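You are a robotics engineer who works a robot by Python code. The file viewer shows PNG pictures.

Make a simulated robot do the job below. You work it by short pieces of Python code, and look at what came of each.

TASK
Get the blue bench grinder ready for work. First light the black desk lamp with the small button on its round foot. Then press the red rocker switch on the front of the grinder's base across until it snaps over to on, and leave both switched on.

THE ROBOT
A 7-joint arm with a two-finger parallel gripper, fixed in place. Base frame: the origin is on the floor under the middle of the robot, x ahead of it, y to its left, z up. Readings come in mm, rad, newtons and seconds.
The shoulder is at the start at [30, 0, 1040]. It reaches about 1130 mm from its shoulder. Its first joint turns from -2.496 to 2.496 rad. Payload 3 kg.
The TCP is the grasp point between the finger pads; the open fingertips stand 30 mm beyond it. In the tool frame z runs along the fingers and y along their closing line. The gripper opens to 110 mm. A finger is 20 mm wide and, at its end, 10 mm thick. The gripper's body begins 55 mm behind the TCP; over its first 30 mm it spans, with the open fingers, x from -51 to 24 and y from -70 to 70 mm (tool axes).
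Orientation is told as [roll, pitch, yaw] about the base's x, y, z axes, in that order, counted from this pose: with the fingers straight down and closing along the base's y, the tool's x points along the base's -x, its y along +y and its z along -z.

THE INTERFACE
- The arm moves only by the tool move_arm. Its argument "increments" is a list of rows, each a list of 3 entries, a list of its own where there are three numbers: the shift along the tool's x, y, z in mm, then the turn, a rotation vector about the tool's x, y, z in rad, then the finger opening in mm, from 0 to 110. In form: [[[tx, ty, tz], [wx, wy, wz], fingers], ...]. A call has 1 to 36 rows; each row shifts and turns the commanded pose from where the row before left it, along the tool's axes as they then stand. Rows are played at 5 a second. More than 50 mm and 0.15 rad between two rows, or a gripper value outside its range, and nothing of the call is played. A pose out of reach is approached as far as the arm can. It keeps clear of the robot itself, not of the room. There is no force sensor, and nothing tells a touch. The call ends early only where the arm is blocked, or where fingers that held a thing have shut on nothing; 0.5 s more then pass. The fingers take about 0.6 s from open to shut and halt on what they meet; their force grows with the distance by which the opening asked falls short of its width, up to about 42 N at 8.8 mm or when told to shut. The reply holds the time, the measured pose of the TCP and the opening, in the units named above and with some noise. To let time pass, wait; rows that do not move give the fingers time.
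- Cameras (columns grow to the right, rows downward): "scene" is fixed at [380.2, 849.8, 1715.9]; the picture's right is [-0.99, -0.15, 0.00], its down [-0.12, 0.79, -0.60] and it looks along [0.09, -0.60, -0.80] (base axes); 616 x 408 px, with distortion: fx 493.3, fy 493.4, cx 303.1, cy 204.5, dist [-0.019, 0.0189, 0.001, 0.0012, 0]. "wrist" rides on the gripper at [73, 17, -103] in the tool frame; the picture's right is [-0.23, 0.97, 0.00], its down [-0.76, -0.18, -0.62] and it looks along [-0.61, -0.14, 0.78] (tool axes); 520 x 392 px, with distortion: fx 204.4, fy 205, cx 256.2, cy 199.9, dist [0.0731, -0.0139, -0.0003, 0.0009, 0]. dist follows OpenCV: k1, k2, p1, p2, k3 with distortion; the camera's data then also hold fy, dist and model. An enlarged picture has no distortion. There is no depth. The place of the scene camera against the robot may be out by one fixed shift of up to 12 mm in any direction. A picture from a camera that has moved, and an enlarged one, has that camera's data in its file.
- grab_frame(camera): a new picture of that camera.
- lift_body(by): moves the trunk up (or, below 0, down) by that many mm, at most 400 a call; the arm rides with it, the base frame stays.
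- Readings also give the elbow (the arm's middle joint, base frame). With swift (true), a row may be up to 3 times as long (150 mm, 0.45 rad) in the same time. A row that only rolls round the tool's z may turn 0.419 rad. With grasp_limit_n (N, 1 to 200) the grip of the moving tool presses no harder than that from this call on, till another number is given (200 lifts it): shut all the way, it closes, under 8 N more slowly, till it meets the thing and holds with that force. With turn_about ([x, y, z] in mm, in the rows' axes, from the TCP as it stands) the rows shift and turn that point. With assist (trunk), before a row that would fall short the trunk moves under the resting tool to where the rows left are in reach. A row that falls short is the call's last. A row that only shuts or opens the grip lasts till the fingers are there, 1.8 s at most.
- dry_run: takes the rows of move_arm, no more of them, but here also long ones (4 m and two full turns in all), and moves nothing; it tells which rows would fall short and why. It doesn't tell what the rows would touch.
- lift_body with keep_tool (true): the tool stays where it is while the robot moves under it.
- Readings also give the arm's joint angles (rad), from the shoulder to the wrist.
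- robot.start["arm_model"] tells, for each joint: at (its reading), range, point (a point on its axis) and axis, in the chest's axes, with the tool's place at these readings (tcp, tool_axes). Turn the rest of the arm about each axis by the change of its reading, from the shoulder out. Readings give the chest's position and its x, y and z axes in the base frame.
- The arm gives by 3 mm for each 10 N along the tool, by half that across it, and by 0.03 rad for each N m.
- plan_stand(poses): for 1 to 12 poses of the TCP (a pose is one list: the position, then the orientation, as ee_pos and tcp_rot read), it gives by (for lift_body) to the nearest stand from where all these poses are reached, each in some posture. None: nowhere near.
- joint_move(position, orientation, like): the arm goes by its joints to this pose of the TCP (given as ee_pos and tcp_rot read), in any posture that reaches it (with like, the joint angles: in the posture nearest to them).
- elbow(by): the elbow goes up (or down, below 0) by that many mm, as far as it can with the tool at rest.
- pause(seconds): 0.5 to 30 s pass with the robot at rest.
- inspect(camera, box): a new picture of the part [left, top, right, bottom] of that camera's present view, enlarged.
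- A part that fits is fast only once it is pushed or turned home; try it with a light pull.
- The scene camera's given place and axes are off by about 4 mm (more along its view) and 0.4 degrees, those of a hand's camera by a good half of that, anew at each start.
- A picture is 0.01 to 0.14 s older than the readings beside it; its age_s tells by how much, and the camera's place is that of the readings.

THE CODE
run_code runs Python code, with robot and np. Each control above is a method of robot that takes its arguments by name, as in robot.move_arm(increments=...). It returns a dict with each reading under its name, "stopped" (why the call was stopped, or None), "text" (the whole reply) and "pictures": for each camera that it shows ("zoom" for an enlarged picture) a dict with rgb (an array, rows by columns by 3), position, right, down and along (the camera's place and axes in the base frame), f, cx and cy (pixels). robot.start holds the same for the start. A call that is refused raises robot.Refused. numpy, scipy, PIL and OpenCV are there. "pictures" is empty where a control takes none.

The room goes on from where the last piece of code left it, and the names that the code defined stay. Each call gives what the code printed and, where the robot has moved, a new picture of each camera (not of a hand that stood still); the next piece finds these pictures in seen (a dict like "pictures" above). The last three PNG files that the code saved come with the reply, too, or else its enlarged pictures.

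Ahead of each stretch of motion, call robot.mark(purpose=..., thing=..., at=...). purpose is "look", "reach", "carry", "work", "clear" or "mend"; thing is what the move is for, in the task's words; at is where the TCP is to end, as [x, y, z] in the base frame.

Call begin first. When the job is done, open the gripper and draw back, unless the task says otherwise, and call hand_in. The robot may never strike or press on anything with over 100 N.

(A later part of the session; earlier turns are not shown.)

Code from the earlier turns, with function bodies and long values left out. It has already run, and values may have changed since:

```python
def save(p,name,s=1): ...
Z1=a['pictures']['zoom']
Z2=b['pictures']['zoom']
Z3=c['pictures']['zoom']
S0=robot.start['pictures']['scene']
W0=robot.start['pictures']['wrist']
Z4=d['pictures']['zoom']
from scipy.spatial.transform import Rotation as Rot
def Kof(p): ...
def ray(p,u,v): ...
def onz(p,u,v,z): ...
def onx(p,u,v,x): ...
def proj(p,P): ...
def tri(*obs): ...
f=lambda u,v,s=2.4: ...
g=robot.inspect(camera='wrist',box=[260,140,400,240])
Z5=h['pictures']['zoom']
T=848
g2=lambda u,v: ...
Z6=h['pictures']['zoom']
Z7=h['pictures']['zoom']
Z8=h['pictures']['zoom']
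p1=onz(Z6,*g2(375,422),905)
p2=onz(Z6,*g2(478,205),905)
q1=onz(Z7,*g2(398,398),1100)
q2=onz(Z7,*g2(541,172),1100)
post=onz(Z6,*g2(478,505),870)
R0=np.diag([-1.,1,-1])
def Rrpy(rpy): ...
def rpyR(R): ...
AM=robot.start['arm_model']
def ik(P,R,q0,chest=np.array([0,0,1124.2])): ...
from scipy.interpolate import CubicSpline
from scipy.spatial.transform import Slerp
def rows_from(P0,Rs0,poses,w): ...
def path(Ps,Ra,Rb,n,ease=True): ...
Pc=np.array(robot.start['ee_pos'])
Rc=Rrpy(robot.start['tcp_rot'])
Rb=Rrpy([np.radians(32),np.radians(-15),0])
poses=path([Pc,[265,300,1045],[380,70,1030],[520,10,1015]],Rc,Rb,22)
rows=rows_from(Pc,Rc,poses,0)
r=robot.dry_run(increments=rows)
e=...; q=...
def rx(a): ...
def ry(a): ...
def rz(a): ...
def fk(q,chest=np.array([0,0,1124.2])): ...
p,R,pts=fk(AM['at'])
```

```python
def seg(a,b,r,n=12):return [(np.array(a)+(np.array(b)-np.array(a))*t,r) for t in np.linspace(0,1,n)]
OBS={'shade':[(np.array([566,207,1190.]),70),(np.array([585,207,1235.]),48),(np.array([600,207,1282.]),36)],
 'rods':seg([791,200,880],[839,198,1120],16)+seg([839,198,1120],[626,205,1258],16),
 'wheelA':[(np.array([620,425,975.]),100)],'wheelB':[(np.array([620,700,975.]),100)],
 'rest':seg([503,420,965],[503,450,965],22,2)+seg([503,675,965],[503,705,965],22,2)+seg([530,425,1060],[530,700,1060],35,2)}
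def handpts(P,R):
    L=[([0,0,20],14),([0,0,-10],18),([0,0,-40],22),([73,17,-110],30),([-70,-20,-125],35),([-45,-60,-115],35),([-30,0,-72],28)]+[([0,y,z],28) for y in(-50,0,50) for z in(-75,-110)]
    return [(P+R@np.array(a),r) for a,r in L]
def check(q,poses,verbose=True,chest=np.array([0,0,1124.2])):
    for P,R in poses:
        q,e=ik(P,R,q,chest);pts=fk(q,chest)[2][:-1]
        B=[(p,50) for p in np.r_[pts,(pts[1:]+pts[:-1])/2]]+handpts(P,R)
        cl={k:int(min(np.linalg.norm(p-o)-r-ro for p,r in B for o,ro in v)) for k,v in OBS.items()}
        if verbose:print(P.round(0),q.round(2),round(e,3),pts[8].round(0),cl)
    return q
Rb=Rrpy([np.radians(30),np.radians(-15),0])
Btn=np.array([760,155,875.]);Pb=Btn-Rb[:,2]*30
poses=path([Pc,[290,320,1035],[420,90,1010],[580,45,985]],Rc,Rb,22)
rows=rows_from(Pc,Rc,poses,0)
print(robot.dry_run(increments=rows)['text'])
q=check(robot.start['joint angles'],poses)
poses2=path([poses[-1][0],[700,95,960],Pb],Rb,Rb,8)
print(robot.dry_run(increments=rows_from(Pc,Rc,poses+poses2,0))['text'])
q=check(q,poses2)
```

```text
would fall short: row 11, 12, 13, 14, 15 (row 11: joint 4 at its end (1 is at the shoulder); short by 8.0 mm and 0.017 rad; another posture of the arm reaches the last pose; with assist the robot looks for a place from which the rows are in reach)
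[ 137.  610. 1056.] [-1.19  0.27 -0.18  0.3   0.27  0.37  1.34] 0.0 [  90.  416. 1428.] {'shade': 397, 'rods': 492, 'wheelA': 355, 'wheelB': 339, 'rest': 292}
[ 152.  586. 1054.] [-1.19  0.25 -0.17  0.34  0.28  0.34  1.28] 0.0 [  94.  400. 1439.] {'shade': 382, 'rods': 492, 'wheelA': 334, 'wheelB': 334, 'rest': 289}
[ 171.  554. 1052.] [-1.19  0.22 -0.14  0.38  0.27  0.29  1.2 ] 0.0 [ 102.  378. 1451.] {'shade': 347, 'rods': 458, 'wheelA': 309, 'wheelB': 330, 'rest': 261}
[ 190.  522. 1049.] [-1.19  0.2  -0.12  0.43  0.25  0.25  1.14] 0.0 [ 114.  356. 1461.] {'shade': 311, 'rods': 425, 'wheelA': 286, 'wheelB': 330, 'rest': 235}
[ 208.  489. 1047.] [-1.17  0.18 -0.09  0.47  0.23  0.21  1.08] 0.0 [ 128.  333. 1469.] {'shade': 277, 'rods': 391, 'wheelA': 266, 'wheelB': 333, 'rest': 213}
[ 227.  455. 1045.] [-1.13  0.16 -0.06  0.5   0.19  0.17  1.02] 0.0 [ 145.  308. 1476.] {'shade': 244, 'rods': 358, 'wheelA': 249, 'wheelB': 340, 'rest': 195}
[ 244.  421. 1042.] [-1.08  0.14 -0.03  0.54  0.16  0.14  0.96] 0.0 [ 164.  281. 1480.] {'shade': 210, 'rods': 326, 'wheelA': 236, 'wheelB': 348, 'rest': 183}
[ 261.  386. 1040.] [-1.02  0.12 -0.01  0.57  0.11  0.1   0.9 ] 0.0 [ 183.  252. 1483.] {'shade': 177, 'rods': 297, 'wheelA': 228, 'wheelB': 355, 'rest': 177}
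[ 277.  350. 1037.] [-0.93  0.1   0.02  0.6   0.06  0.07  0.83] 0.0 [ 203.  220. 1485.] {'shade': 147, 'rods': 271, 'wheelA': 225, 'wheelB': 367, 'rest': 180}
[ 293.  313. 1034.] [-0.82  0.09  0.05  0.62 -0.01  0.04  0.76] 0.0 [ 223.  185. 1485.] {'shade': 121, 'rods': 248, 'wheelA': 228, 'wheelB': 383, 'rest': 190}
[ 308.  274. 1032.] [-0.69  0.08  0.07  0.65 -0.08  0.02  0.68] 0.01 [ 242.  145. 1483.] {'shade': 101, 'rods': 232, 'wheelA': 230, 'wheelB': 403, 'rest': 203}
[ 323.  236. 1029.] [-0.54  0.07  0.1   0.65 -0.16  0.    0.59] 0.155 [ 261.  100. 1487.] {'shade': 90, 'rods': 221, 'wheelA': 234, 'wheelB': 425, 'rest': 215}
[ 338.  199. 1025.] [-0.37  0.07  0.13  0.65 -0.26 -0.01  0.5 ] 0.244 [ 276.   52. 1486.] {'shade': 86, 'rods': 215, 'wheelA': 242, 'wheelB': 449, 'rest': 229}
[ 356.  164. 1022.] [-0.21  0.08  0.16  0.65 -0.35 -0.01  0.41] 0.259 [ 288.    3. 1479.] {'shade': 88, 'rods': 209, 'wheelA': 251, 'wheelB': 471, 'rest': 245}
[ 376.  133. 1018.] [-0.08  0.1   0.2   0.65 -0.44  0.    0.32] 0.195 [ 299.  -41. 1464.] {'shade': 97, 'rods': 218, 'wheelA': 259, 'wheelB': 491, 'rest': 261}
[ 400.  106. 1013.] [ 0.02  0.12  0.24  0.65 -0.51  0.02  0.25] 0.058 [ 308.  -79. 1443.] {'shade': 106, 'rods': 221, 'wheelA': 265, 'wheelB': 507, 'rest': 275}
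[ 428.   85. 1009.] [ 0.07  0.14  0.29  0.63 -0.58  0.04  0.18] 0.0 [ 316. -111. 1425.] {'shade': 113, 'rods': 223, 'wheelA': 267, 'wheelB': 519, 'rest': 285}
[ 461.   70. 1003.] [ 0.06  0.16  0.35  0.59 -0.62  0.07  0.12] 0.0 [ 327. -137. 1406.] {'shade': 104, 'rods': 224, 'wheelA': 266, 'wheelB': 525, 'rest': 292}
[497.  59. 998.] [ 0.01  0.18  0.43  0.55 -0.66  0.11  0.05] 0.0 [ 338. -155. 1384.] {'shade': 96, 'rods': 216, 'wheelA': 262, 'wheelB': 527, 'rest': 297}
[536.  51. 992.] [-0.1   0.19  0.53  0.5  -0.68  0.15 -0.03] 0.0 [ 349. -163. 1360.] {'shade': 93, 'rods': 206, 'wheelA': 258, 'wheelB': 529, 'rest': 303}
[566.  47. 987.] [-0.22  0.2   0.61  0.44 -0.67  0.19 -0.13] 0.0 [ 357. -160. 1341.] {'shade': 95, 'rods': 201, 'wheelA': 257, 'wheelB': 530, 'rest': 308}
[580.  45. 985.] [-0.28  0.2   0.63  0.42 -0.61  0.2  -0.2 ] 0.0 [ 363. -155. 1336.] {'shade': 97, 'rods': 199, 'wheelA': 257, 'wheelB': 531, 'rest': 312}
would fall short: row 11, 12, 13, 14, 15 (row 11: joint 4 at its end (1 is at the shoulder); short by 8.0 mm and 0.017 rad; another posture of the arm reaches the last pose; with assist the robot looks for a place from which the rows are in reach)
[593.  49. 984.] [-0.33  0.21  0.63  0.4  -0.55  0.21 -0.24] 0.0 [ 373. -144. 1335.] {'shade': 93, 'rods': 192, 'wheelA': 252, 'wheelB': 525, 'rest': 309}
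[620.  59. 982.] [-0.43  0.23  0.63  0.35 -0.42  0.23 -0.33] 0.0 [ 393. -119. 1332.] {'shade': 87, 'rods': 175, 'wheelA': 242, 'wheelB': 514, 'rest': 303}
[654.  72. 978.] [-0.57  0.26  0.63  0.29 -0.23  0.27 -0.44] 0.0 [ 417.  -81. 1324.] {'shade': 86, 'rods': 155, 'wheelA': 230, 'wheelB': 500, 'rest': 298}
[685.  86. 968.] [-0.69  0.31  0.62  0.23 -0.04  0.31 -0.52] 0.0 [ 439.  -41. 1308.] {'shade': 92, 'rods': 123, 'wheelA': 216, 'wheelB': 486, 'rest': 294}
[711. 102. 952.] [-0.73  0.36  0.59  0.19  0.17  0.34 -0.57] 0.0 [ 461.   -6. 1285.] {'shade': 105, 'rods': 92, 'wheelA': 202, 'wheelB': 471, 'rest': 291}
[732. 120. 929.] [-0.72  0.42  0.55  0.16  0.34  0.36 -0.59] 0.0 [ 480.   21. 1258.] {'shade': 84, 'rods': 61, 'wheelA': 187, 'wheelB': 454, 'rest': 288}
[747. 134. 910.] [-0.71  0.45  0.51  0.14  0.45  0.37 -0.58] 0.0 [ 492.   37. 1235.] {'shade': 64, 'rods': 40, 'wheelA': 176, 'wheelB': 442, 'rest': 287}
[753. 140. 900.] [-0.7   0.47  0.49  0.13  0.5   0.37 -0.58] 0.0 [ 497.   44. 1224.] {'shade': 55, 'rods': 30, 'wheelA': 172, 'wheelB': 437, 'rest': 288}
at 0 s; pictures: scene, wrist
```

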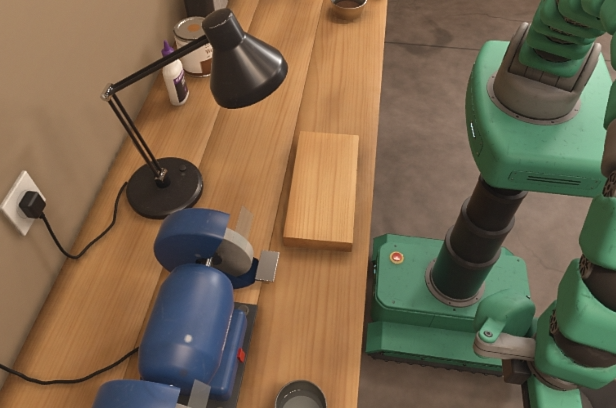

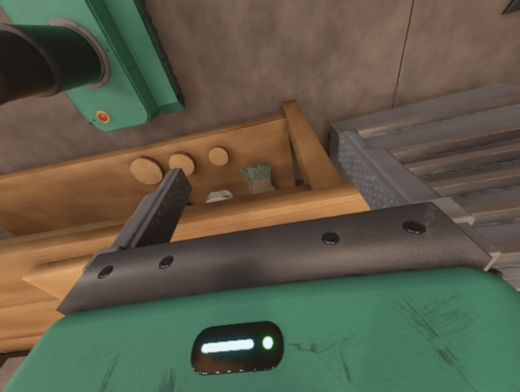

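```python
def ik(P,R,q0,chest=np.array([0,0,1124.2]),j3=None):
    q=np.array(q0,float);lo,hi=np.array(AM['range']).T
    Wt=np.diag([1,1/3,0.15 if j3 is None else 0,1/4,1,1/3,1])
    if j3 is not None:q[2]=j3
    for it in range(100):
        p,r,_=fk(q,chest);e=np.r_[(P-p)/300,Rot.from_matrix(R@r.T).as_rotvec()]
        if np.linalg.norm(e)<1e-4:break
        J=np.zeros((6,7))
        for i in range(7):
            dq=q.copy();dq[i]+=1e-5;p2,r2,_=fk(dq,chest);J[:,i]=np.r_[(p2-p)/300,Rot.from_matrix(r2@r.T).as_rotvec()]/1e-5
        J=J@Wt
        q=np.clip(q+0.7*Wt@J.T@np.linalg.solve(J@J.T+1e-3*np.eye(6),e),lo,hi)
    return q,np.linalg.norm(e)
def check(q,poses,verbose=True,chest=np.array([0,0,1124.2]),j3=None):
    mn={k:999 for k in OBS};me=0
    for P,R in poses:
        q,e=ik(P,R,q,chest,j3);pts=fk(q,chest)[2][:-1]
        B=[(p,50) for p in np.r_[pts,(pts[1:]+pts[:-1])/2]]+handpts(P,R)
        cl={k:int(min(np.linalg.norm(p-o)-r-ro for p,r in B for o,ro in v)) for k,v in OBS.items()}
        mn={k:min(mn[k],cl[k]) for k in cl};me=max(me,e)
        if verbose:print(P.round(0),q.round(2),round(e,3),pts[8].round(0),cl)
    print('j3',j3,'min',mn,'err',round(me,3),'q',q.round(2))
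    return q
Rb=Rrpy([np.radians(30),np.radians(-12),0])
ps=path([Pc,[335,320,1025],[470,90,995],[600,35,975]],Rc,Rb,22)
sl=Slerp([0,1],Rot.from_matrix([Rc,Rb]))
sm=lambda x:(lambda t:t*t*(3-2*t))(np.clip(x,0,1))
poses=[(P,sl(sm((i+1-4)/18)).as_matrix()) for i,(P,_) in enumerate(ps)]
wid=[max(0,110-11*(i+1)) for i in range(22)]
rows=rows_from(Pc,Rc,poses,wid)
print(max(np.linalg.norm(r[0]) for r in rows))
print(robot.dry_run(increments=rows)['text'])
Pb=Btn-Rb[:,2]*30
poses2=path([poses[-1][0],[700,95,955],Pb],Rb,Rb,8)
for j3 in (-0.3,-0.18,0,0.2):
    q=check(robot.start['joint angles'],poses,False,j3=j3);q=check(q,poses2,False,j3=j3)
```

```text
40.52393513726404
every row is in reach
j3 -0.3 min {'shade': 40, 'rods': 177, 'wheelA': 179, 'wheelB': 302, 'rest': 131} err 0.0 q [ 0.43  0.26 -0.3   0.43  1.38  0.31 -1.09]
j3 -0.3 min {'shade': 96, 'rods': 29, 'wheelA': 174, 'wheelB': 438, 'rest': 290} err 0.0 q [ 0.4   0.45 -0.3   0.18  0.81  0.29 -0.33]
j3 -0.18 min {'shade': 40, 'rods': 177, 'wheelA': 179, 'wheelB': 302, 'rest': 131} err 0.0 q [ 0.33  0.27 -0.18  0.43  1.22  0.28 -1.08]
j3 -0.18 min {'shade': 92, 'rods': 29, 'wheelA': 174, 'wheelB': 438, 'rest': 290} err 0.0 q [ 0.23  0.44 -0.18  0.21  0.8   0.29 -0.43]
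j3 0 min {'shade': 40, 'rods': 177, 'wheelA': 179, 'wheelB': 302, 'rest': 131} err 0.0 q [ 0.19  0.27  0.    0.44  0.92  0.24 -1.  ]
j3 0 min {'shade': 87, 'rods': 29, 'wheelA': 174, 'wheelB': 438, 'rest': 290} err 0.0 q [-0.    0.43  0.    0.22  0.71  0.29 -0.5 ]
j3 0.2 min {'shade': 40, 'rods': 177, 'wheelA': 179, 'wheelB': 302, 'rest': 131} err 0.0 q [ 0.04  0.27  0.2   0.43  0.51  0.21 -0.81]
j3 0.2 min {'shade': 80, 'rods': 29, 'wheelA': 174, 'wheelB': 438, 'rest': 290} err 0.0 q [-0.27  0.44  0.2   0.21  0.57  0.31 -0.52]
at 0 s; pictures: scene, wrist
```

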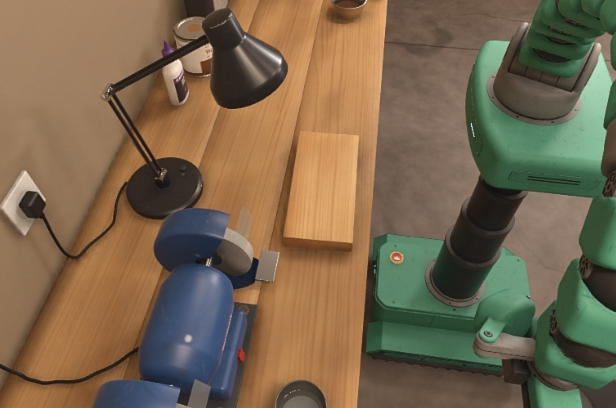

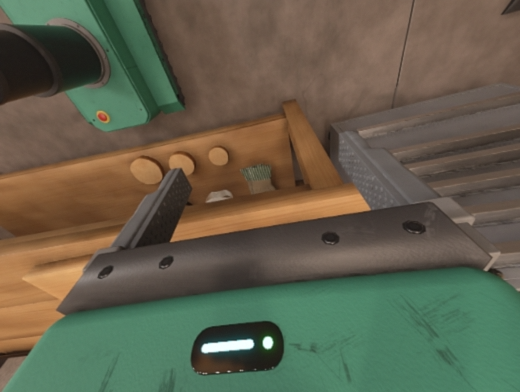

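```python
ps=path([Pc,[322,320,1005],[450,95,972],[610,40,965]],Rc,Rb,22)
poses=[(P,sl(sm((i+1-5)/17)).as_matrix()) for i,(P,_) in enumerate(ps)]
rows=rows_from(Pc,Rc,poses,wid)
print(max(np.linalg.norm(r[0]) for r in rows))
print(robot.dry_run(increments=rows)['text'])
q=check(robot.start['joint angles'],poses,True,j3=-0.1)
```

```text
41.67710308824195
every row is in reach
[ 139.  611. 1054.] [-1.28  0.28 -0.1   0.3   0.15  0.37  1.36] 0.0 [  97.  419. 1429.] {'shade': 404, 'rods': 499, 'wheelA': 353, 'wheelB': 337, 'rest': 290}
[ 156.  588. 1050.] [-1.25  0.26 -0.1   0.33  0.16  0.35  1.31] 0.0 [ 107.  406. 1435.] {'shade': 382, 'rods': 491, 'wheelA': 329, 'wheelB': 326, 'rest': 281}
[ 178.  557. 1045.] [-1.21  0.24 -0.1   0.36  0.18  0.32  1.24] 0.0 [ 121.  389. 1442.] {'shade': 345, 'rods': 456, 'wheelA': 299, 'wheelB': 315, 'rest': 252}
[ 201.  526. 1039.] [-1.17  0.23 -0.1   0.39  0.2   0.3   1.17] 0.0 [ 135.  373. 1447.] {'shade': 308, 'rods': 421, 'wheelA': 270, 'wheelB': 306, 'rest': 221}
[ 223.  495. 1034.] [-1.12  0.21 -0.1   0.42  0.22  0.28  1.09] 0.0 [ 150.  356. 1451.] {'shade': 272, 'rods': 388, 'wheelA': 243, 'wheelB': 302, 'rest': 191}
[ 244.  463. 1028.] [-1.06  0.2  -0.1   0.45  0.24  0.25  1.  ] 0.0 [ 165.  339. 1454.] {'shade': 237, 'rods': 354, 'wheelA': 219, 'wheelB': 303, 'rest': 166}
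[ 265.  430. 1023.] [-1.01  0.18 -0.1   0.48  0.28  0.22  0.89] 0.0 [ 179.  320. 1456.] {'shade': 202, 'rods': 321, 'wheelA': 199, 'wheelB': 309, 'rest': 145}
[ 284.  396. 1017.] [-0.94  0.17 -0.1   0.51  0.34  0.19  0.76] 0.0 [ 194.  298. 1458.] {'shade': 168, 'rods': 289, 'wheelA': 185, 'wheelB': 312, 'rest': 133}
[ 303.  361. 1011.] [-0.87  0.16 -0.1   0.54  0.44  0.16  0.57] 0.0 [ 210.  275. 1459.] {'shade': 134, 'rods': 260, 'wheelA': 177, 'wheelB': 321, 'rest': 130}
[ 320.  324. 1006.] [-0.79  0.15 -0.1   0.57  0.61  0.13  0.31] 0.0 [ 226.  250. 1458.] {'shade': 103, 'rods': 234, 'wheelA': 176, 'wheelB': 336, 'rest': 139}
[ 336.  286. 1000.] [-0.69  0.14 -0.1   0.59  0.9   0.11 -0.09] 0.0 [ 244.  222. 1456.] {'shade': 79, 'rods': 215, 'wheelA': 184, 'wheelB': 357, 'rest': 158}
[352. 248. 994.] [-0.57  0.13 -0.1   0.61  1.26  0.1  -0.57] 0.0 [ 264.  191. 1452.] {'shade': 64, 'rods': 204, 'wheelA': 194, 'wheelB': 382, 'rest': 171}
[368. 211. 988.] [-0.44  0.13 -0.1   0.63  1.54  0.11 -0.99] 0.0 [ 286.  157. 1447.] {'shade': 60, 'rods': 199, 'wheelA': 205, 'wheelB': 408, 'rest': 188}
[385. 175. 983.] [-0.3   0.14 -0.1   0.64  1.67  0.13 -1.26] 0.0 [ 308.  120. 1441.] {'shade': 67, 'rods': 202, 'wheelA': 216, 'wheelB': 435, 'rest': 208}
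[405. 142. 979.] [-0.16  0.15 -0.1   0.63  1.68  0.16 -1.41] 0.0 [ 330.   82. 1433.] {'shade': 81, 'rods': 208, 'wheelA': 228, 'wheelB': 459, 'rest': 230}
[429. 114. 975.] [-0.04  0.16 -0.1   0.62  1.62  0.18 -1.47] 0.0 [ 350.   46. 1425.] {'shade': 97, 'rods': 217, 'wheelA': 239, 'wheelB': 481, 'rest': 250}
[457.  90. 971.] [ 0.06  0.18 -0.1   0.59  1.53  0.19 -1.45] 0.0 [ 369.   15. 1417.] {'shade': 101, 'rods': 224, 'wheelA': 246, 'wheelB': 497, 'rest': 268}
[490.  73. 969.] [ 0.14  0.2  -0.1   0.56  1.42  0.21 -1.39] 0.0 [ 387.  -11. 1407.] {'shade': 99, 'rods': 224, 'wheelA': 251, 'wheelB': 509, 'rest': 281}
[526.  60. 967.] [ 0.19  0.23 -0.1   0.52  1.31  0.22 -1.29] 0.0 [ 406.  -30. 1397.] {'shade': 98, 'rods': 216, 'wheelA': 253, 'wheelB': 517, 'rest': 293}
[565.  49. 966.] [ 0.23  0.25 -0.1   0.48  1.21  0.24 -1.18] 0.0 [ 425.  -46. 1386.] {'shade': 101, 'rods': 208, 'wheelA': 255, 'wheelB': 523, 'rest': 305}
[596.  43. 965.] [ 0.25  0.27 -0.1   0.44  1.13  0.25 -1.09] 0.0 [ 440.  -56. 1376.] {'shade': 107, 'rods': 202, 'wheelA': 258, 'wheelB': 528, 'rest': 315}
[610.  40. 965.] [ 0.26  0.28 -0.1   0.43  1.09  0.26 -1.04] 0.0 [ 447.  -60. 1371.] {'shade': 111, 'rods': 199, 'wheelA': 260, 'wheelB': 531, 'rest': 321}
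j3 -0.1 min {'shade': 60, 'rods': 199, 'wheelA': 176, 'wheelB': 302, 'rest': 130} err 0.0 q [ 0.26  0.28 -0.1   0.43  1.09  0.26 -1.04]
at 0 s; pictures: scene, wrist
```

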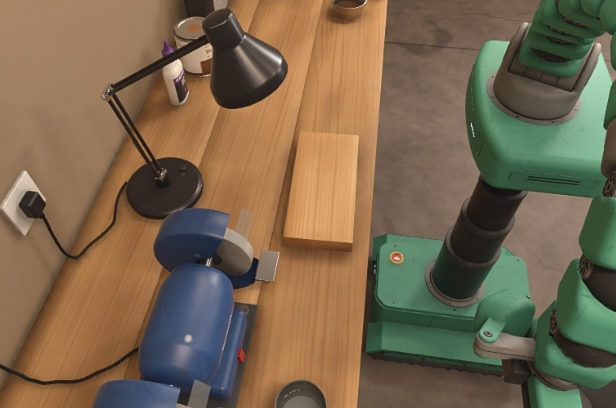

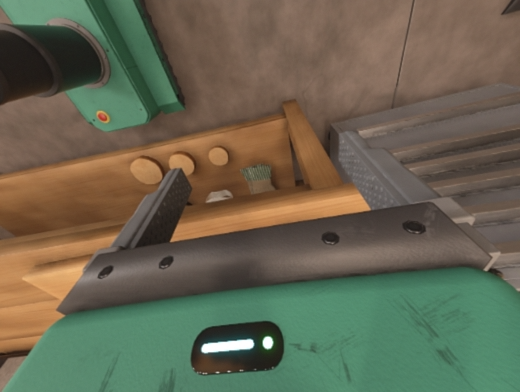

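```python
robot.mark(purpose='reach',thing='button on the foot of the black desk lamp',at=poses[-1][0].tolist())
r=robot.move_arm(increments=rows);print(r['text'])
Pcmd,Rcmd=poses[-1]
print(Pcmd,rpyR(Rcmd))
```

```text
clock: 5.0
ee_pos: [609.0, 41.1, 963.9]
tcp_rot: [0.521, -0.202, 0.002]
width: 0.0
joint angles: [-0.29, 0.253, 0.524, 0.374, -0.209, 0.236, -0.424]
elbow: [404.1, -126.0, 1333.7]
joints allow a turn about the tool's z of: [4.014, -2.618]
trunk travel left (down, up): [-418.0, 72.0]
chest position: [1.0, 1.0, 1116.7]
chest axes: [[1.0, 0.0, -0.0007], [0.0, 1.0, -0.0001], [0.0007, 0.0001, 1.0]]
[610.  40. 965.] [ 0.524 -0.209  0.   ]
at 5 s; pictures: scene, wrist
```

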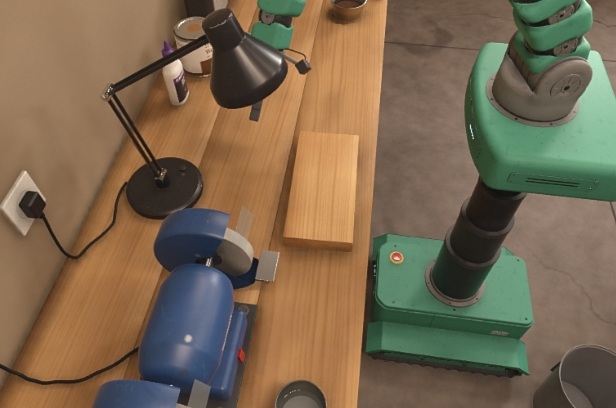

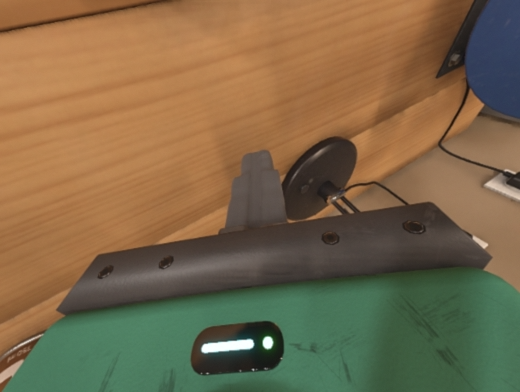

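```python
r1=r;W1=seen['wrist'];S1=seen['scene']
A1=robot.inspect(camera='wrist',box=[270,135,370,225])['pictures']['zoom'];save(A1,'a1.png',2)
A2=robot.inspect(camera='scene',box=[225,90,290,135])['pictures']['zoom'];save(A2,'a2.png',2)
A3=robot.inspect(camera='wrist',box=[215,135,300,200])['pictures']['zoom'];save(A3,'a3.png',2)
Pm=np.array(r['ee_pos']);Rm=Rrpy(r['tcp_rot'])
tips=lambda P,R:np.array([P+R@np.array([x,y,30]) for x,y in[(10,10),(10,-10),(-10,-10),(-10,10)]])
print(proj(A2,tips(Pm,Rm))*2,proj(A3,tips(Pm,Rm))*2,proj(A1,Btn)*2)
```

```text
[[581.252 651.064]
 [599.385 610.533]
 [443.578 571.393]
 [422.837 611.33 ]] [[636.269 231.58 ]
 [301.185 303.321]
 [388.364 580.131]
 [698.793 518.973]] [[349.266 507.511]]
at 5 s; pictures: a1.png, a2.png, a3.png
```

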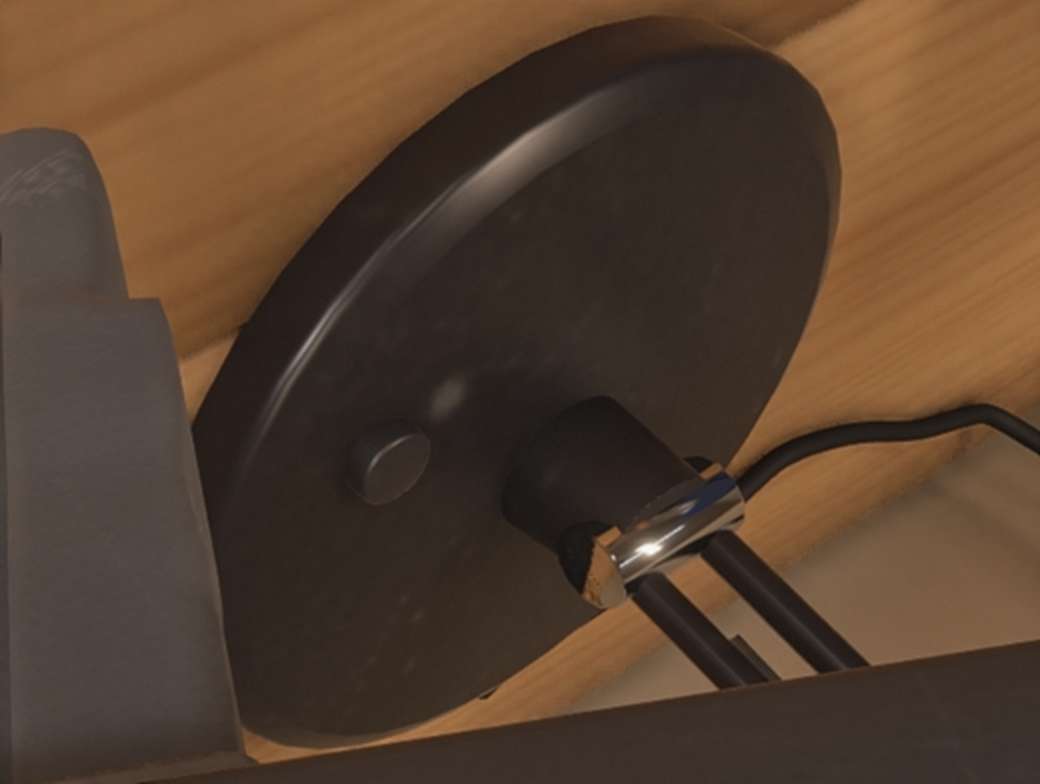

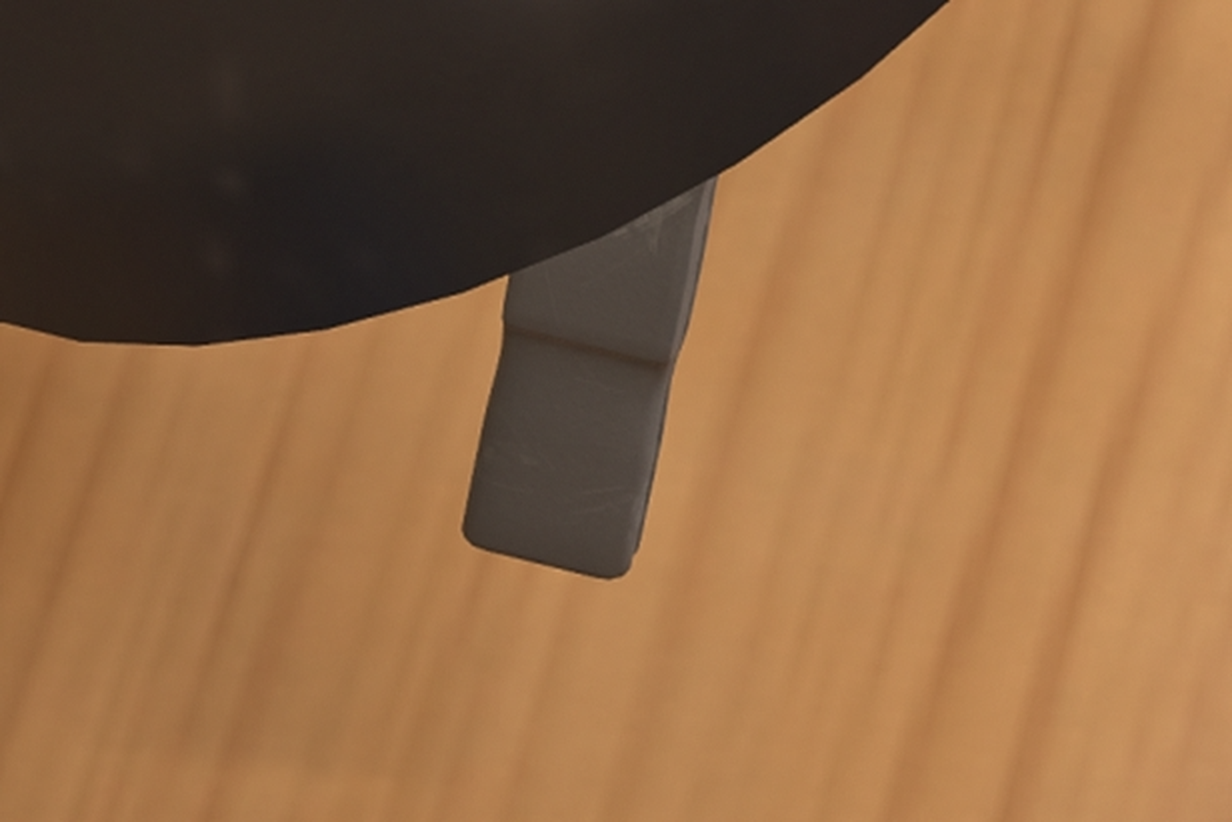

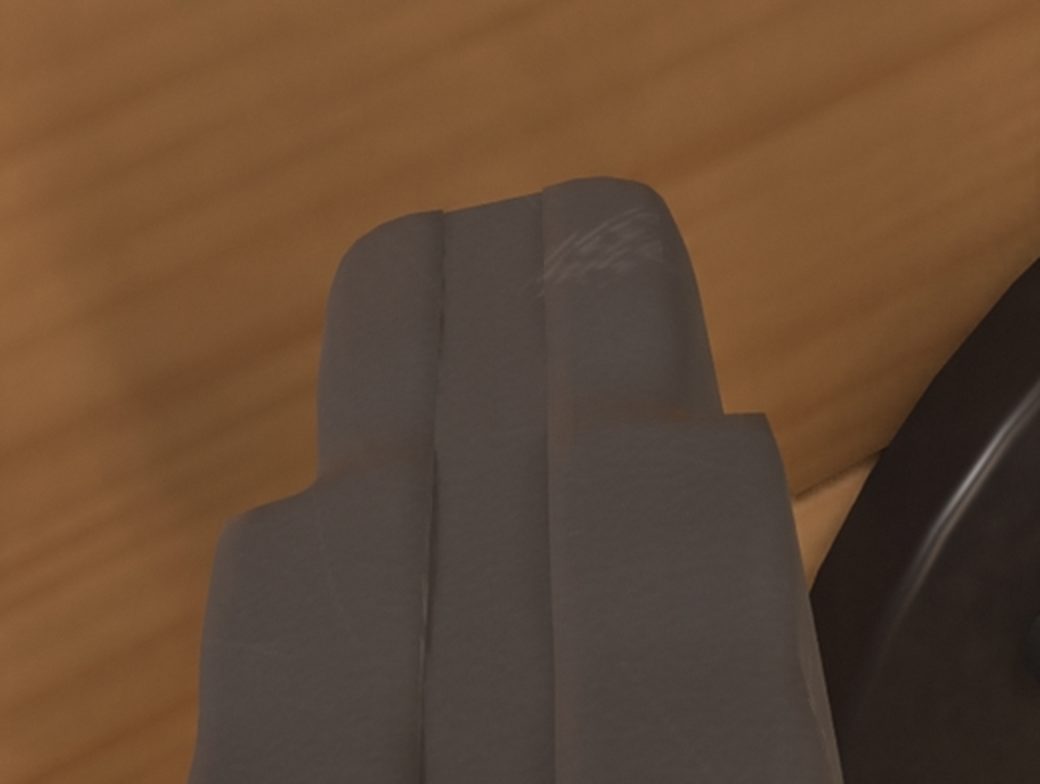

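```python
P0=np.array(robot.start['ee_pos']);Rs=Rrpy(robot.start['tcp_rot'])
for t in [(10,-55,30),(-10,-55,30),(10,55,30),(-10,55,30),(24,70,-55),(24,-70,-55)]:
    print(t,(proj(W0,P0+Rs@np.array(t))+.5)*2.4-.5)
print(proj(g['pictures']['zoom'],P0+Rs@np.array([-10,55,30])))
print('button raw',tri((Z6,*g2(869,200)),(A1,*g2(396,469))))
save(W0['rgb'][120:210,150:380],'w0c.png',6)
A4=robot.inspect(camera='wrist',box=[400,0,520,100])['pictures']['zoom'];save(A4,'a4.png',2)
A5=robot.inspect(camera='scene',box=[230,0,330,80])['pictures']['zoom'];save(A5,'a5.png',2)
print(proj(A5,W1['position'])*2)
```

```text
(10, -55, 30) [[438.498 413.063]]
(-10, -55, 30) [[465.564 463.812]]
(10, 55, 30) [[804.836 334.307]]
(-10, 55, 30) [[803.876 397.334]]
(24, 70, -55) [[1163.716  474.644]]
(24, -70, -55) [[149.559 635.138]]
[[282.782 102.332]]
button raw (array([754.591, 161.609, 879.725]), [3.0, 3.0])
[[793.931 775.189]]
at 5 s; pictures: w0c.png, a4.png, a5.png
```

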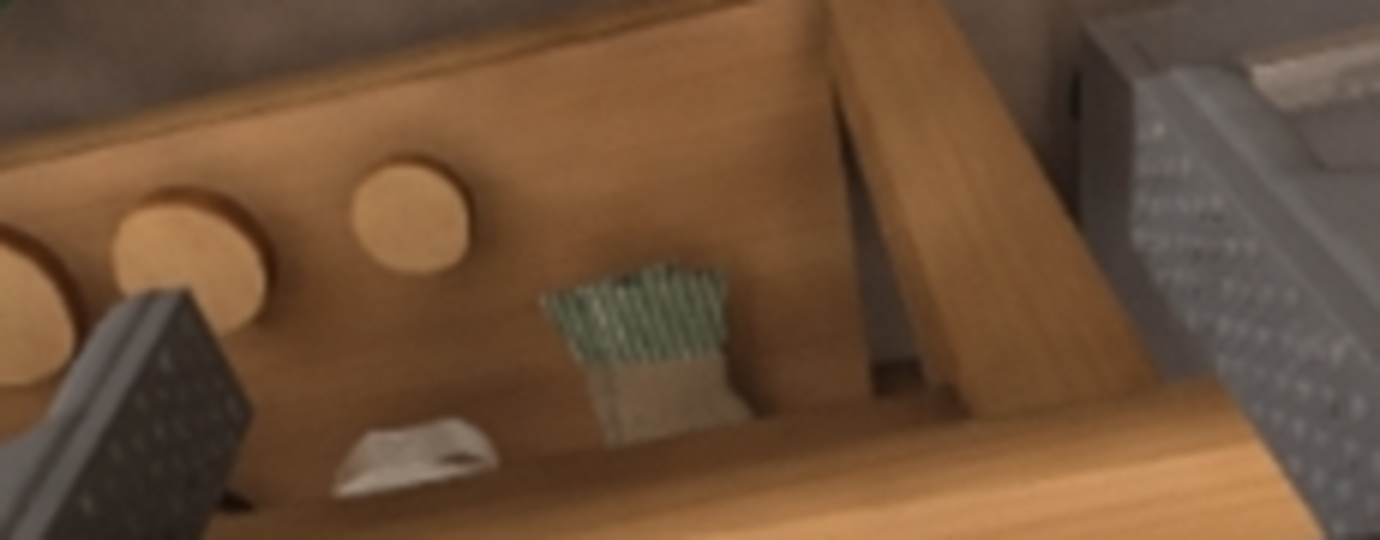

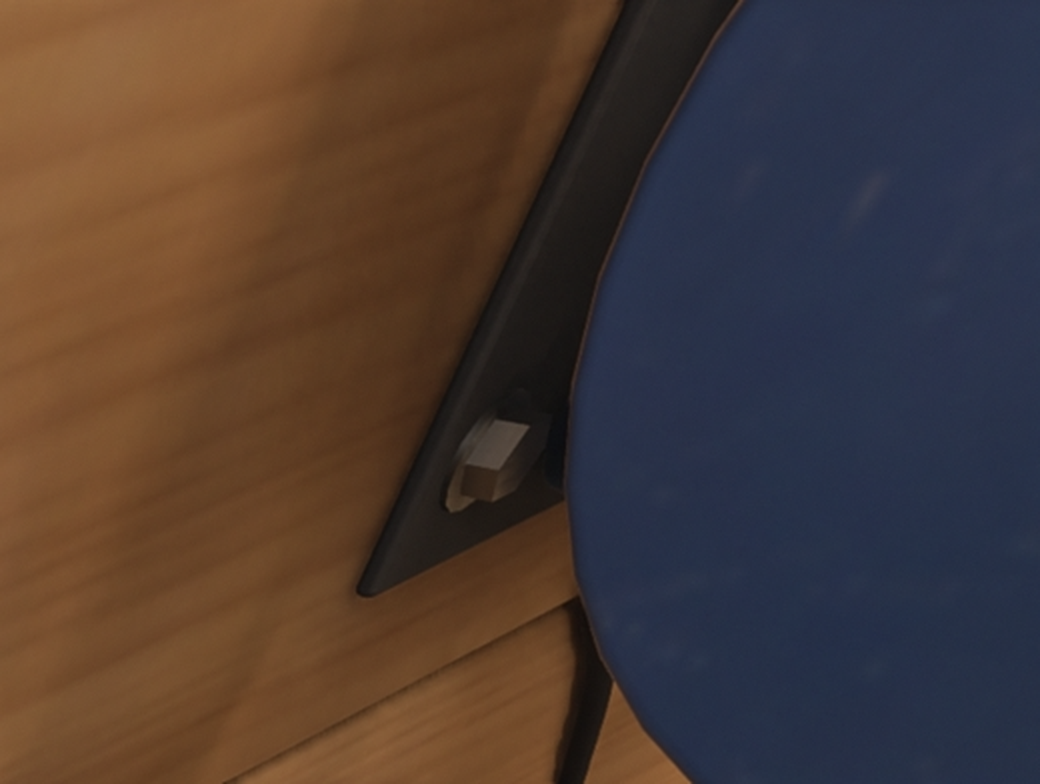

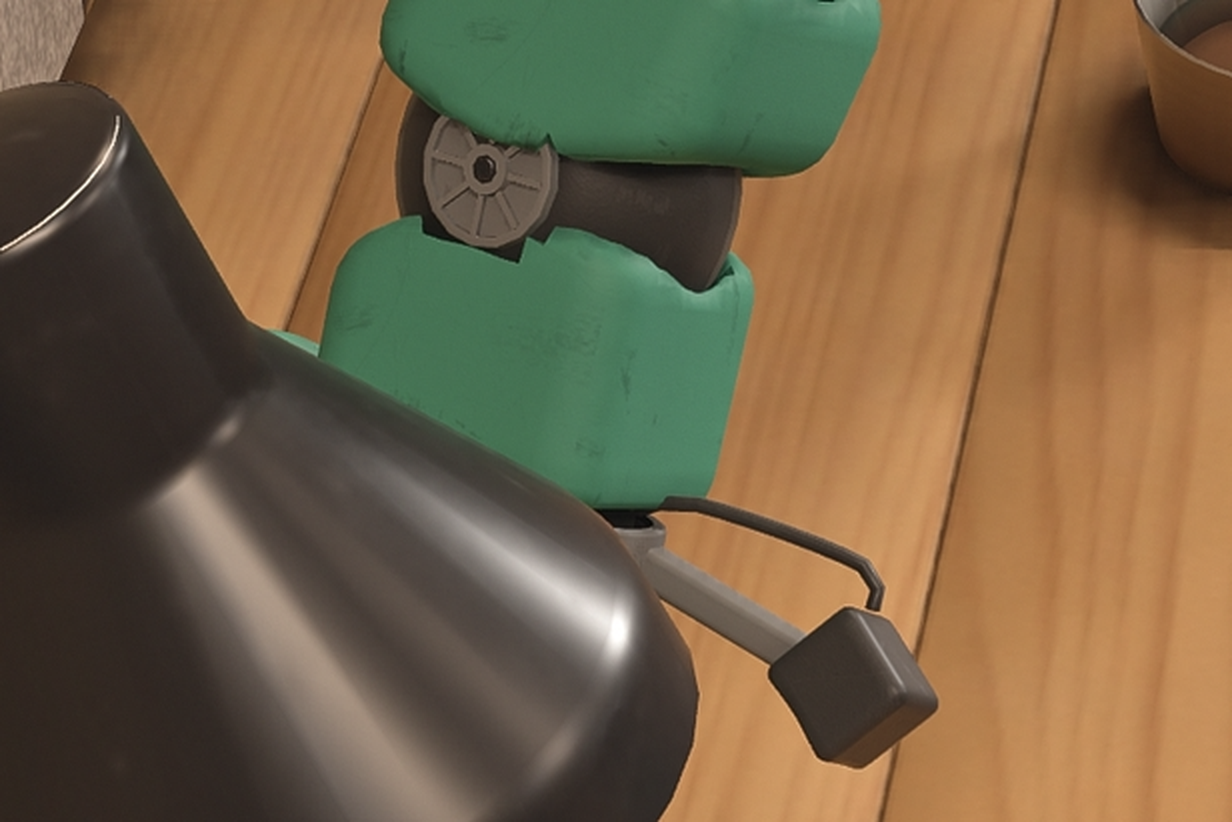

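```python
from scipy.optimize import least_squares
G=g['pictures']['zoom'];E=e['pictures']['zoom'] if isinstance(e,dict) else None
def tag(p,P=None,R=None):
    p['tool']=None if P is None else (np.array(P),R);return p
for p in (S0,S1,Z1,Z2,Z3,Z4,Z5,Z6,Z7,Z8,A2,A5):tag(p)
for p in (W0,G):tag(p,P0,Rs)
for p in (W1,A1,A3,A4):tag(p,Pm,Rm)
def corr(p,x):
    q=dict(p)
    if p['tool'] is None: t=x[0:3];D=Rot.from_rotvec(x[3:6]).as_matrix()
    else:
        R=p['tool'][1];t=R@x[6:9];D=Rot.from_rotvec(R@x[9:12]).as_matrix()
    q['position']=p['position']+t
    for k in('right','down','along'):q[k]=D@p[k]
    return q
tp=lambda p,t:p['tool'][0]+p['tool'][1]@np.array(t,float)
KN=[(W0,180.9,167.6,tp(W0,(10,-55,30)),.7),(W0,191.9,187.9,tp(W0,(-10,-55,30)),.7),(W0,338.9,132.9,tp(W0,(10,55,30)),.7),(G,296,80,tp(G,(-10,55,30)),.7),
    (A3,*g2(493,200),tp(A3,(10,0,30)),.5),(A2,*g2(627,592),Pm+Rm@[10,10,30],1),(A2,*g2(460,550),Pm+Rm@[-10,10,30],1)]
FE={'button':[(Z6,*g2(869,200),.5),(A1,*g2(396,469),.7)],
    'board':[(S0,*f(860,325),2),(W0,*f(55,667),3)],
    'estop':[(S0,*f(952,617),3),(W0,*f(246,280),4)]}
def miss(p,u,v,X):
    o,r=ray(p,u,v);d=X-o;return d-r*(d@r)
def solve():
    names=list(FE);x0=np.r_[np.zeros(12),np.concatenate([tri(*[o[:3] for o in FE[n]])[0] for n in names])]
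    def res(x):
        L=[x[0:3]/7,x[3:6]/.005,x[6:9]/2.2,x[9:12]/.004]
        for p,u,v,X,s in KN:L.append(miss(corr(p,x),u,v,X)/s)
        for i,n in enumerate(names):
            for p,u,v,s in FE[n]:L.append(miss(corr(p,x),u,v,x[12+3*i:15+3*i])/s)
        return np.concatenate(L)
    s=least_squares(res,x0,x_scale=np.r_[[1]*3,[.002]*3,[1]*3,[.002]*3,[1]*(len(x0)-12)])
    sd=np.sqrt(np.diag(np.linalg.inv(s.jac.T@s.jac)))
    print('cal',s.x[:12],'cost',s.cost);print(np.linalg.norm(s.fun.reshape(-1,3),axis=1).round(1))
    out={n:s.x[12+3*i:15+3*i] for i,n in enumerate(names)}
    for i,n in enumerate(names):print(n,out[n].round(1),sd[12+3*i:15+3*i].round(1))
    return s.x[:12],out
cal,PT=solve()
```

```text
cal [ 2.532  2.697 -3.193  0.003 -0.001  0.001 -4.249 -1.688  1.348  0.002 -0.002 -0.   ] cost 6.819499589711254
[0.7 0.8 2.2 0.7 1.1 1.7 0.5 0.7 1.3 0.6 0.5 0.1 0.1 0.2 0.2 0.2 0.3]
button [762.2 164.4 873.9] [1.3 1.  1.2]
board [377.7  11.1 880.1] [2.4 6.4 5.4]
estop [193.7 -74.8 226.2] [ 3.8 17.3 24.7]
at 5 s; pictures: none, as the robot has not moved
```

```python
Btn=PT['button']
print('hinge',tri((corr(Z6,cal),*g2(430,360)),(corr(A1,cal),*g2(655,533))))
sh=np.array([3,9,0.])
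OBS['shade']=[(np.array([566,207,1190.])+sh,70),(np.array([585,207,1235.])+sh,48),(np.array([600,207,1282.])+sh,36)]
OBS['rods']=seg([794,209,870],[794,209,894],19,4)+seg([794,209,894],[842,207,1120],12,40)+seg([842,207,1120],[629,214,1258],14,20)
def box(x,y,z,st=10):
    ax=[np.linspace(a,b,max(2,int(abs(b-a)/st)+1)) for a,b in(x,y,z)]
    return np.stack(np.meshgrid(*ax),-1).reshape(-1,3)
HAND={'fing':np.r_[box((-10,10),(-10,10),(0,30)),box((-11,11),(-17,17),(-55,0))],'body':box((-51,24),(-72,72),(-125,-55)),'blob':box((-98,-10),(-90,15),(-150,-85)),'cam':box((55,100),(0,37),(-132,-90))}
def handclear(P,R):
    out={}
    for k,v in HAND.items():
        X=P+v@R.T
        out[k]=int(min((np.linalg.norm(X-o,axis=1)-ro).min() for o,ro in OBS['rods']))
    return out
for rpy in [(30,-12,0),(25,-25,0),(22,-25,10),(15,-28,25),(0,-32,55),(30,-20,0)]:
    R=Rrpy(np.radians(rpy));P=Btn-R@np.array([9,-8 if rpy[0] else 0,30])
    print(rpy,handclear(P,R))
    for j3 in(0.2,0.52):check(r1['joint angles'],[(P,R)],False,chest=np.array([0,0,1117.]),j3=j3)
```

```text
hinge (array([791.797, 211.217, 896.319]), [0.1, 0.1])
(30, -12, 0) {'fing': 13, 'body': 13, 'blob': 69, 'cam': 124}
j3 0.2 min {'shade': 74, 'rods': 16, 'wheelA': 164, 'wheelB': 424, 'rest': 281} err 0.0 q [-0.29  0.44  0.2   0.19  0.55  0.32 -0.46]
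j3 0.52 min {'shade': 39, 'rods': 16, 'wheelA': 164, 'wheelB': 424, 'rest': 281} err 0.0 q [-0.79  0.54  0.52  0.04  0.61  0.46 -0.42]
(25, -25, 0) {'fing': 14, 'body': 34, 'blob': 59, 'cam': 138}
j3 0.2 min {'shade': 57, 'rods': 17, 'wheelA': 143, 'wheelB': 408, 'rest': 260} err 0.0 q [-0.3   0.39  0.2   0.29  0.72  0.17 -0.78]
j3 0.52 min {'shade': 46, 'rods': 17, 'wheelA': 143, 'wheelB': 408, 'rest': 260} err 0.0 q [-0.75  0.41  0.52  0.2   0.39  0.24 -0.66]
(22, -25, 10) {'fing': 13, 'body': 35, 'blob': 45, 'cam': 140}
j3 0.2 min {'shade': 60, 'rods': 17, 'wheelA': 144, 'wheelB': 409, 'rest': 261} err 0.0 q [-0.31  0.4   0.2   0.26  0.61  0.21 -0.81]
j3 0.52 min {'shade': 42, 'rods': 17, 'wheelA': 144, 'wheelB': 409, 'rest': 261} err 0.0 q [-0.78  0.43  0.52  0.16  0.39  0.3  -0.76]
(15, -28, 25) {'fing': 15, 'body': 42, 'blob': 27, 'cam': 144}
j3 0.2 min {'shade': 56, 'rods': 17, 'wheelA': 140, 'wheelB': 408, 'rest': 257} err 0.0 q [-0.31  0.4   0.2   0.26  0.56  0.22 -1.  ]
j3 0.52 min {'shade': 37, 'rods': 17, 'wheelA': 140, 'wheelB': 408, 'rest': 257} err 0.0 q [-0.79  0.44  0.52  0.15  0.37  0.31 -0.96]
(0, -32, 55) {'fing': 19, 'body': 46, 'blob': 28, 'cam': 148}
j3 0.2 min {'shade': 61, 'rods': 19, 'wheelA': 153, 'wheelB': 423, 'rest': 267} err 0.0 q [-0.31  0.4   0.2   0.26  0.58  0.22 -1.48]
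j3 0.52 min {'shade': 42, 'rods': 19, 'wheelA': 153, 'wheelB': 423, 'rest': 267} err 0.0 q [-0.78  0.44  0.52  0.15  0.39  0.31 -1.44]
(30, -20, 0) {'fing': 14, 'body': 28, 'blob': 69, 'cam': 136}
j3 0.2 min {'shade': 77, 'rods': 17, 'wheelA': 157, 'wheelB': 421, 'rest': 274} err 0.0 q [-0.28  0.41  0.2   0.25  0.69  0.24 -0.7 ]
j3 0.52 min {'shade': 54, 'rods': 17, 'wheelA': 157, 'wheelB': 421, 'rest': 274} err 0.0 q [-0.76  0.45  0.52  0.14  0.5   0.33 -0.64]
at 5 s; pictures: none, as the robot has not moved
```

```python
Rp=Rrpy(np.radians([30,-22,0]));tipc=np.array([9,-8,29.5])
Ph=Btn+[0,0,22]-Rp@tipc
poses=path([Pcmd,[695,98,962],Ph],Rcmd,Rp,9)
rows=rows_from(Pcmd,Rcmd,poses,0)
t=robot.dry_run(increments=rows)['text'];print(t,[handclear(*p) for p in poses[-2:]])
check(r1['joint angles'],poses,False,chest=np.array([0,0,1117.]),j3=0.52)
assert t.startswith('every')
robot.mark(purpose='reach',thing='button on the foot of the black desk lamp',at=Ph.tolist())
r2=robot.move_arm(increments=rows);print(r2['text'])
Pcmd,Rcmd=poses[-1];print(Pcmd,rpyR(Rcmd))
```

```text
every row is in reach [{'fing': 28, 'body': 44, 'blob': 75, 'cam': 150}, {'fing': 18, 'body': 36, 'blob': 68, 'cam': 142}]
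j3 0.52 min {'shade': 63, 'rods': 20, 'wheelA': 157, 'wheelB': 421, 'rest': 268} err 0.0 q [-0.74  0.42  0.52  0.17  0.44  0.31 -0.65]
clock: 8.0
ee_pos: [759.9, 156.8, 928.1]
tcp_rot: [0.526, -0.381, 0.001]
width: 0.0
joint angles: [-0.675, 0.412, 0.483, 0.187, 0.443, 0.295, -0.656]
elbow: [486.3, 36.3, 1254.6]
joints allow a turn about the tool's z of: [3.665, -2.269]
trunk travel left (down, up): [-412.0, 78.0]
chest position: [1.0, 0.9, 1117.1]
chest axes: [[1.0, 0.0, -0.0007], [0.0, 1.0, 0.0], [0.0007, 0.0, 1.0]]
[759.439 156.535 926.657] [ 0.524 -0.384 -0.   ]
at 8 s; pictures: scene, wrist
```

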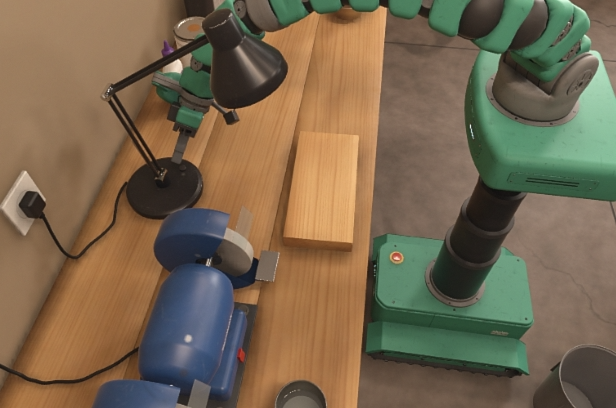

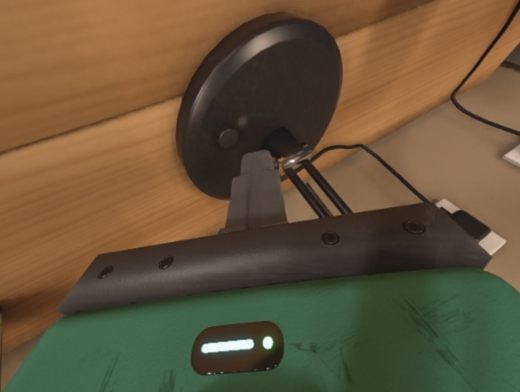

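```python
P2=np.array(r2['ee_pos']);R2=Rrpy(r2['tcp_rot'])
W2=tag(seen['wrist'],P2,R2);S2=tag(seen['scene'])
B1=tag(robot.inspect(camera='wrist',box=[200,110,300,185])['pictures']['zoom'],P2,R2);save(B1,'b1.png',2)
B2=tag(robot.inspect(camera='scene',box=[145,140,215,187])['pictures']['zoom']);save(B2,'b2.png',2)
B3=tag(robot.inspect(camera='scene',box=[100,40,280,190])['pictures']['zoom']);save(B3,'b3.png',2)
print(proj(corr(B1,cal),Btn)*2,proj(corr(B2,cal),tips(P2,R2))*2,proj(corr(B2,cal),Btn)*2)
```

```text
[[290.818 278.932]] [[600.501 419.074]
 [627.037 364.22 ]
 [474.198 309.283]
 [444.986 363.433]] [[657.8   483.406]]
at 8 s; pictures: b1.png, b2.png, b3.png
```

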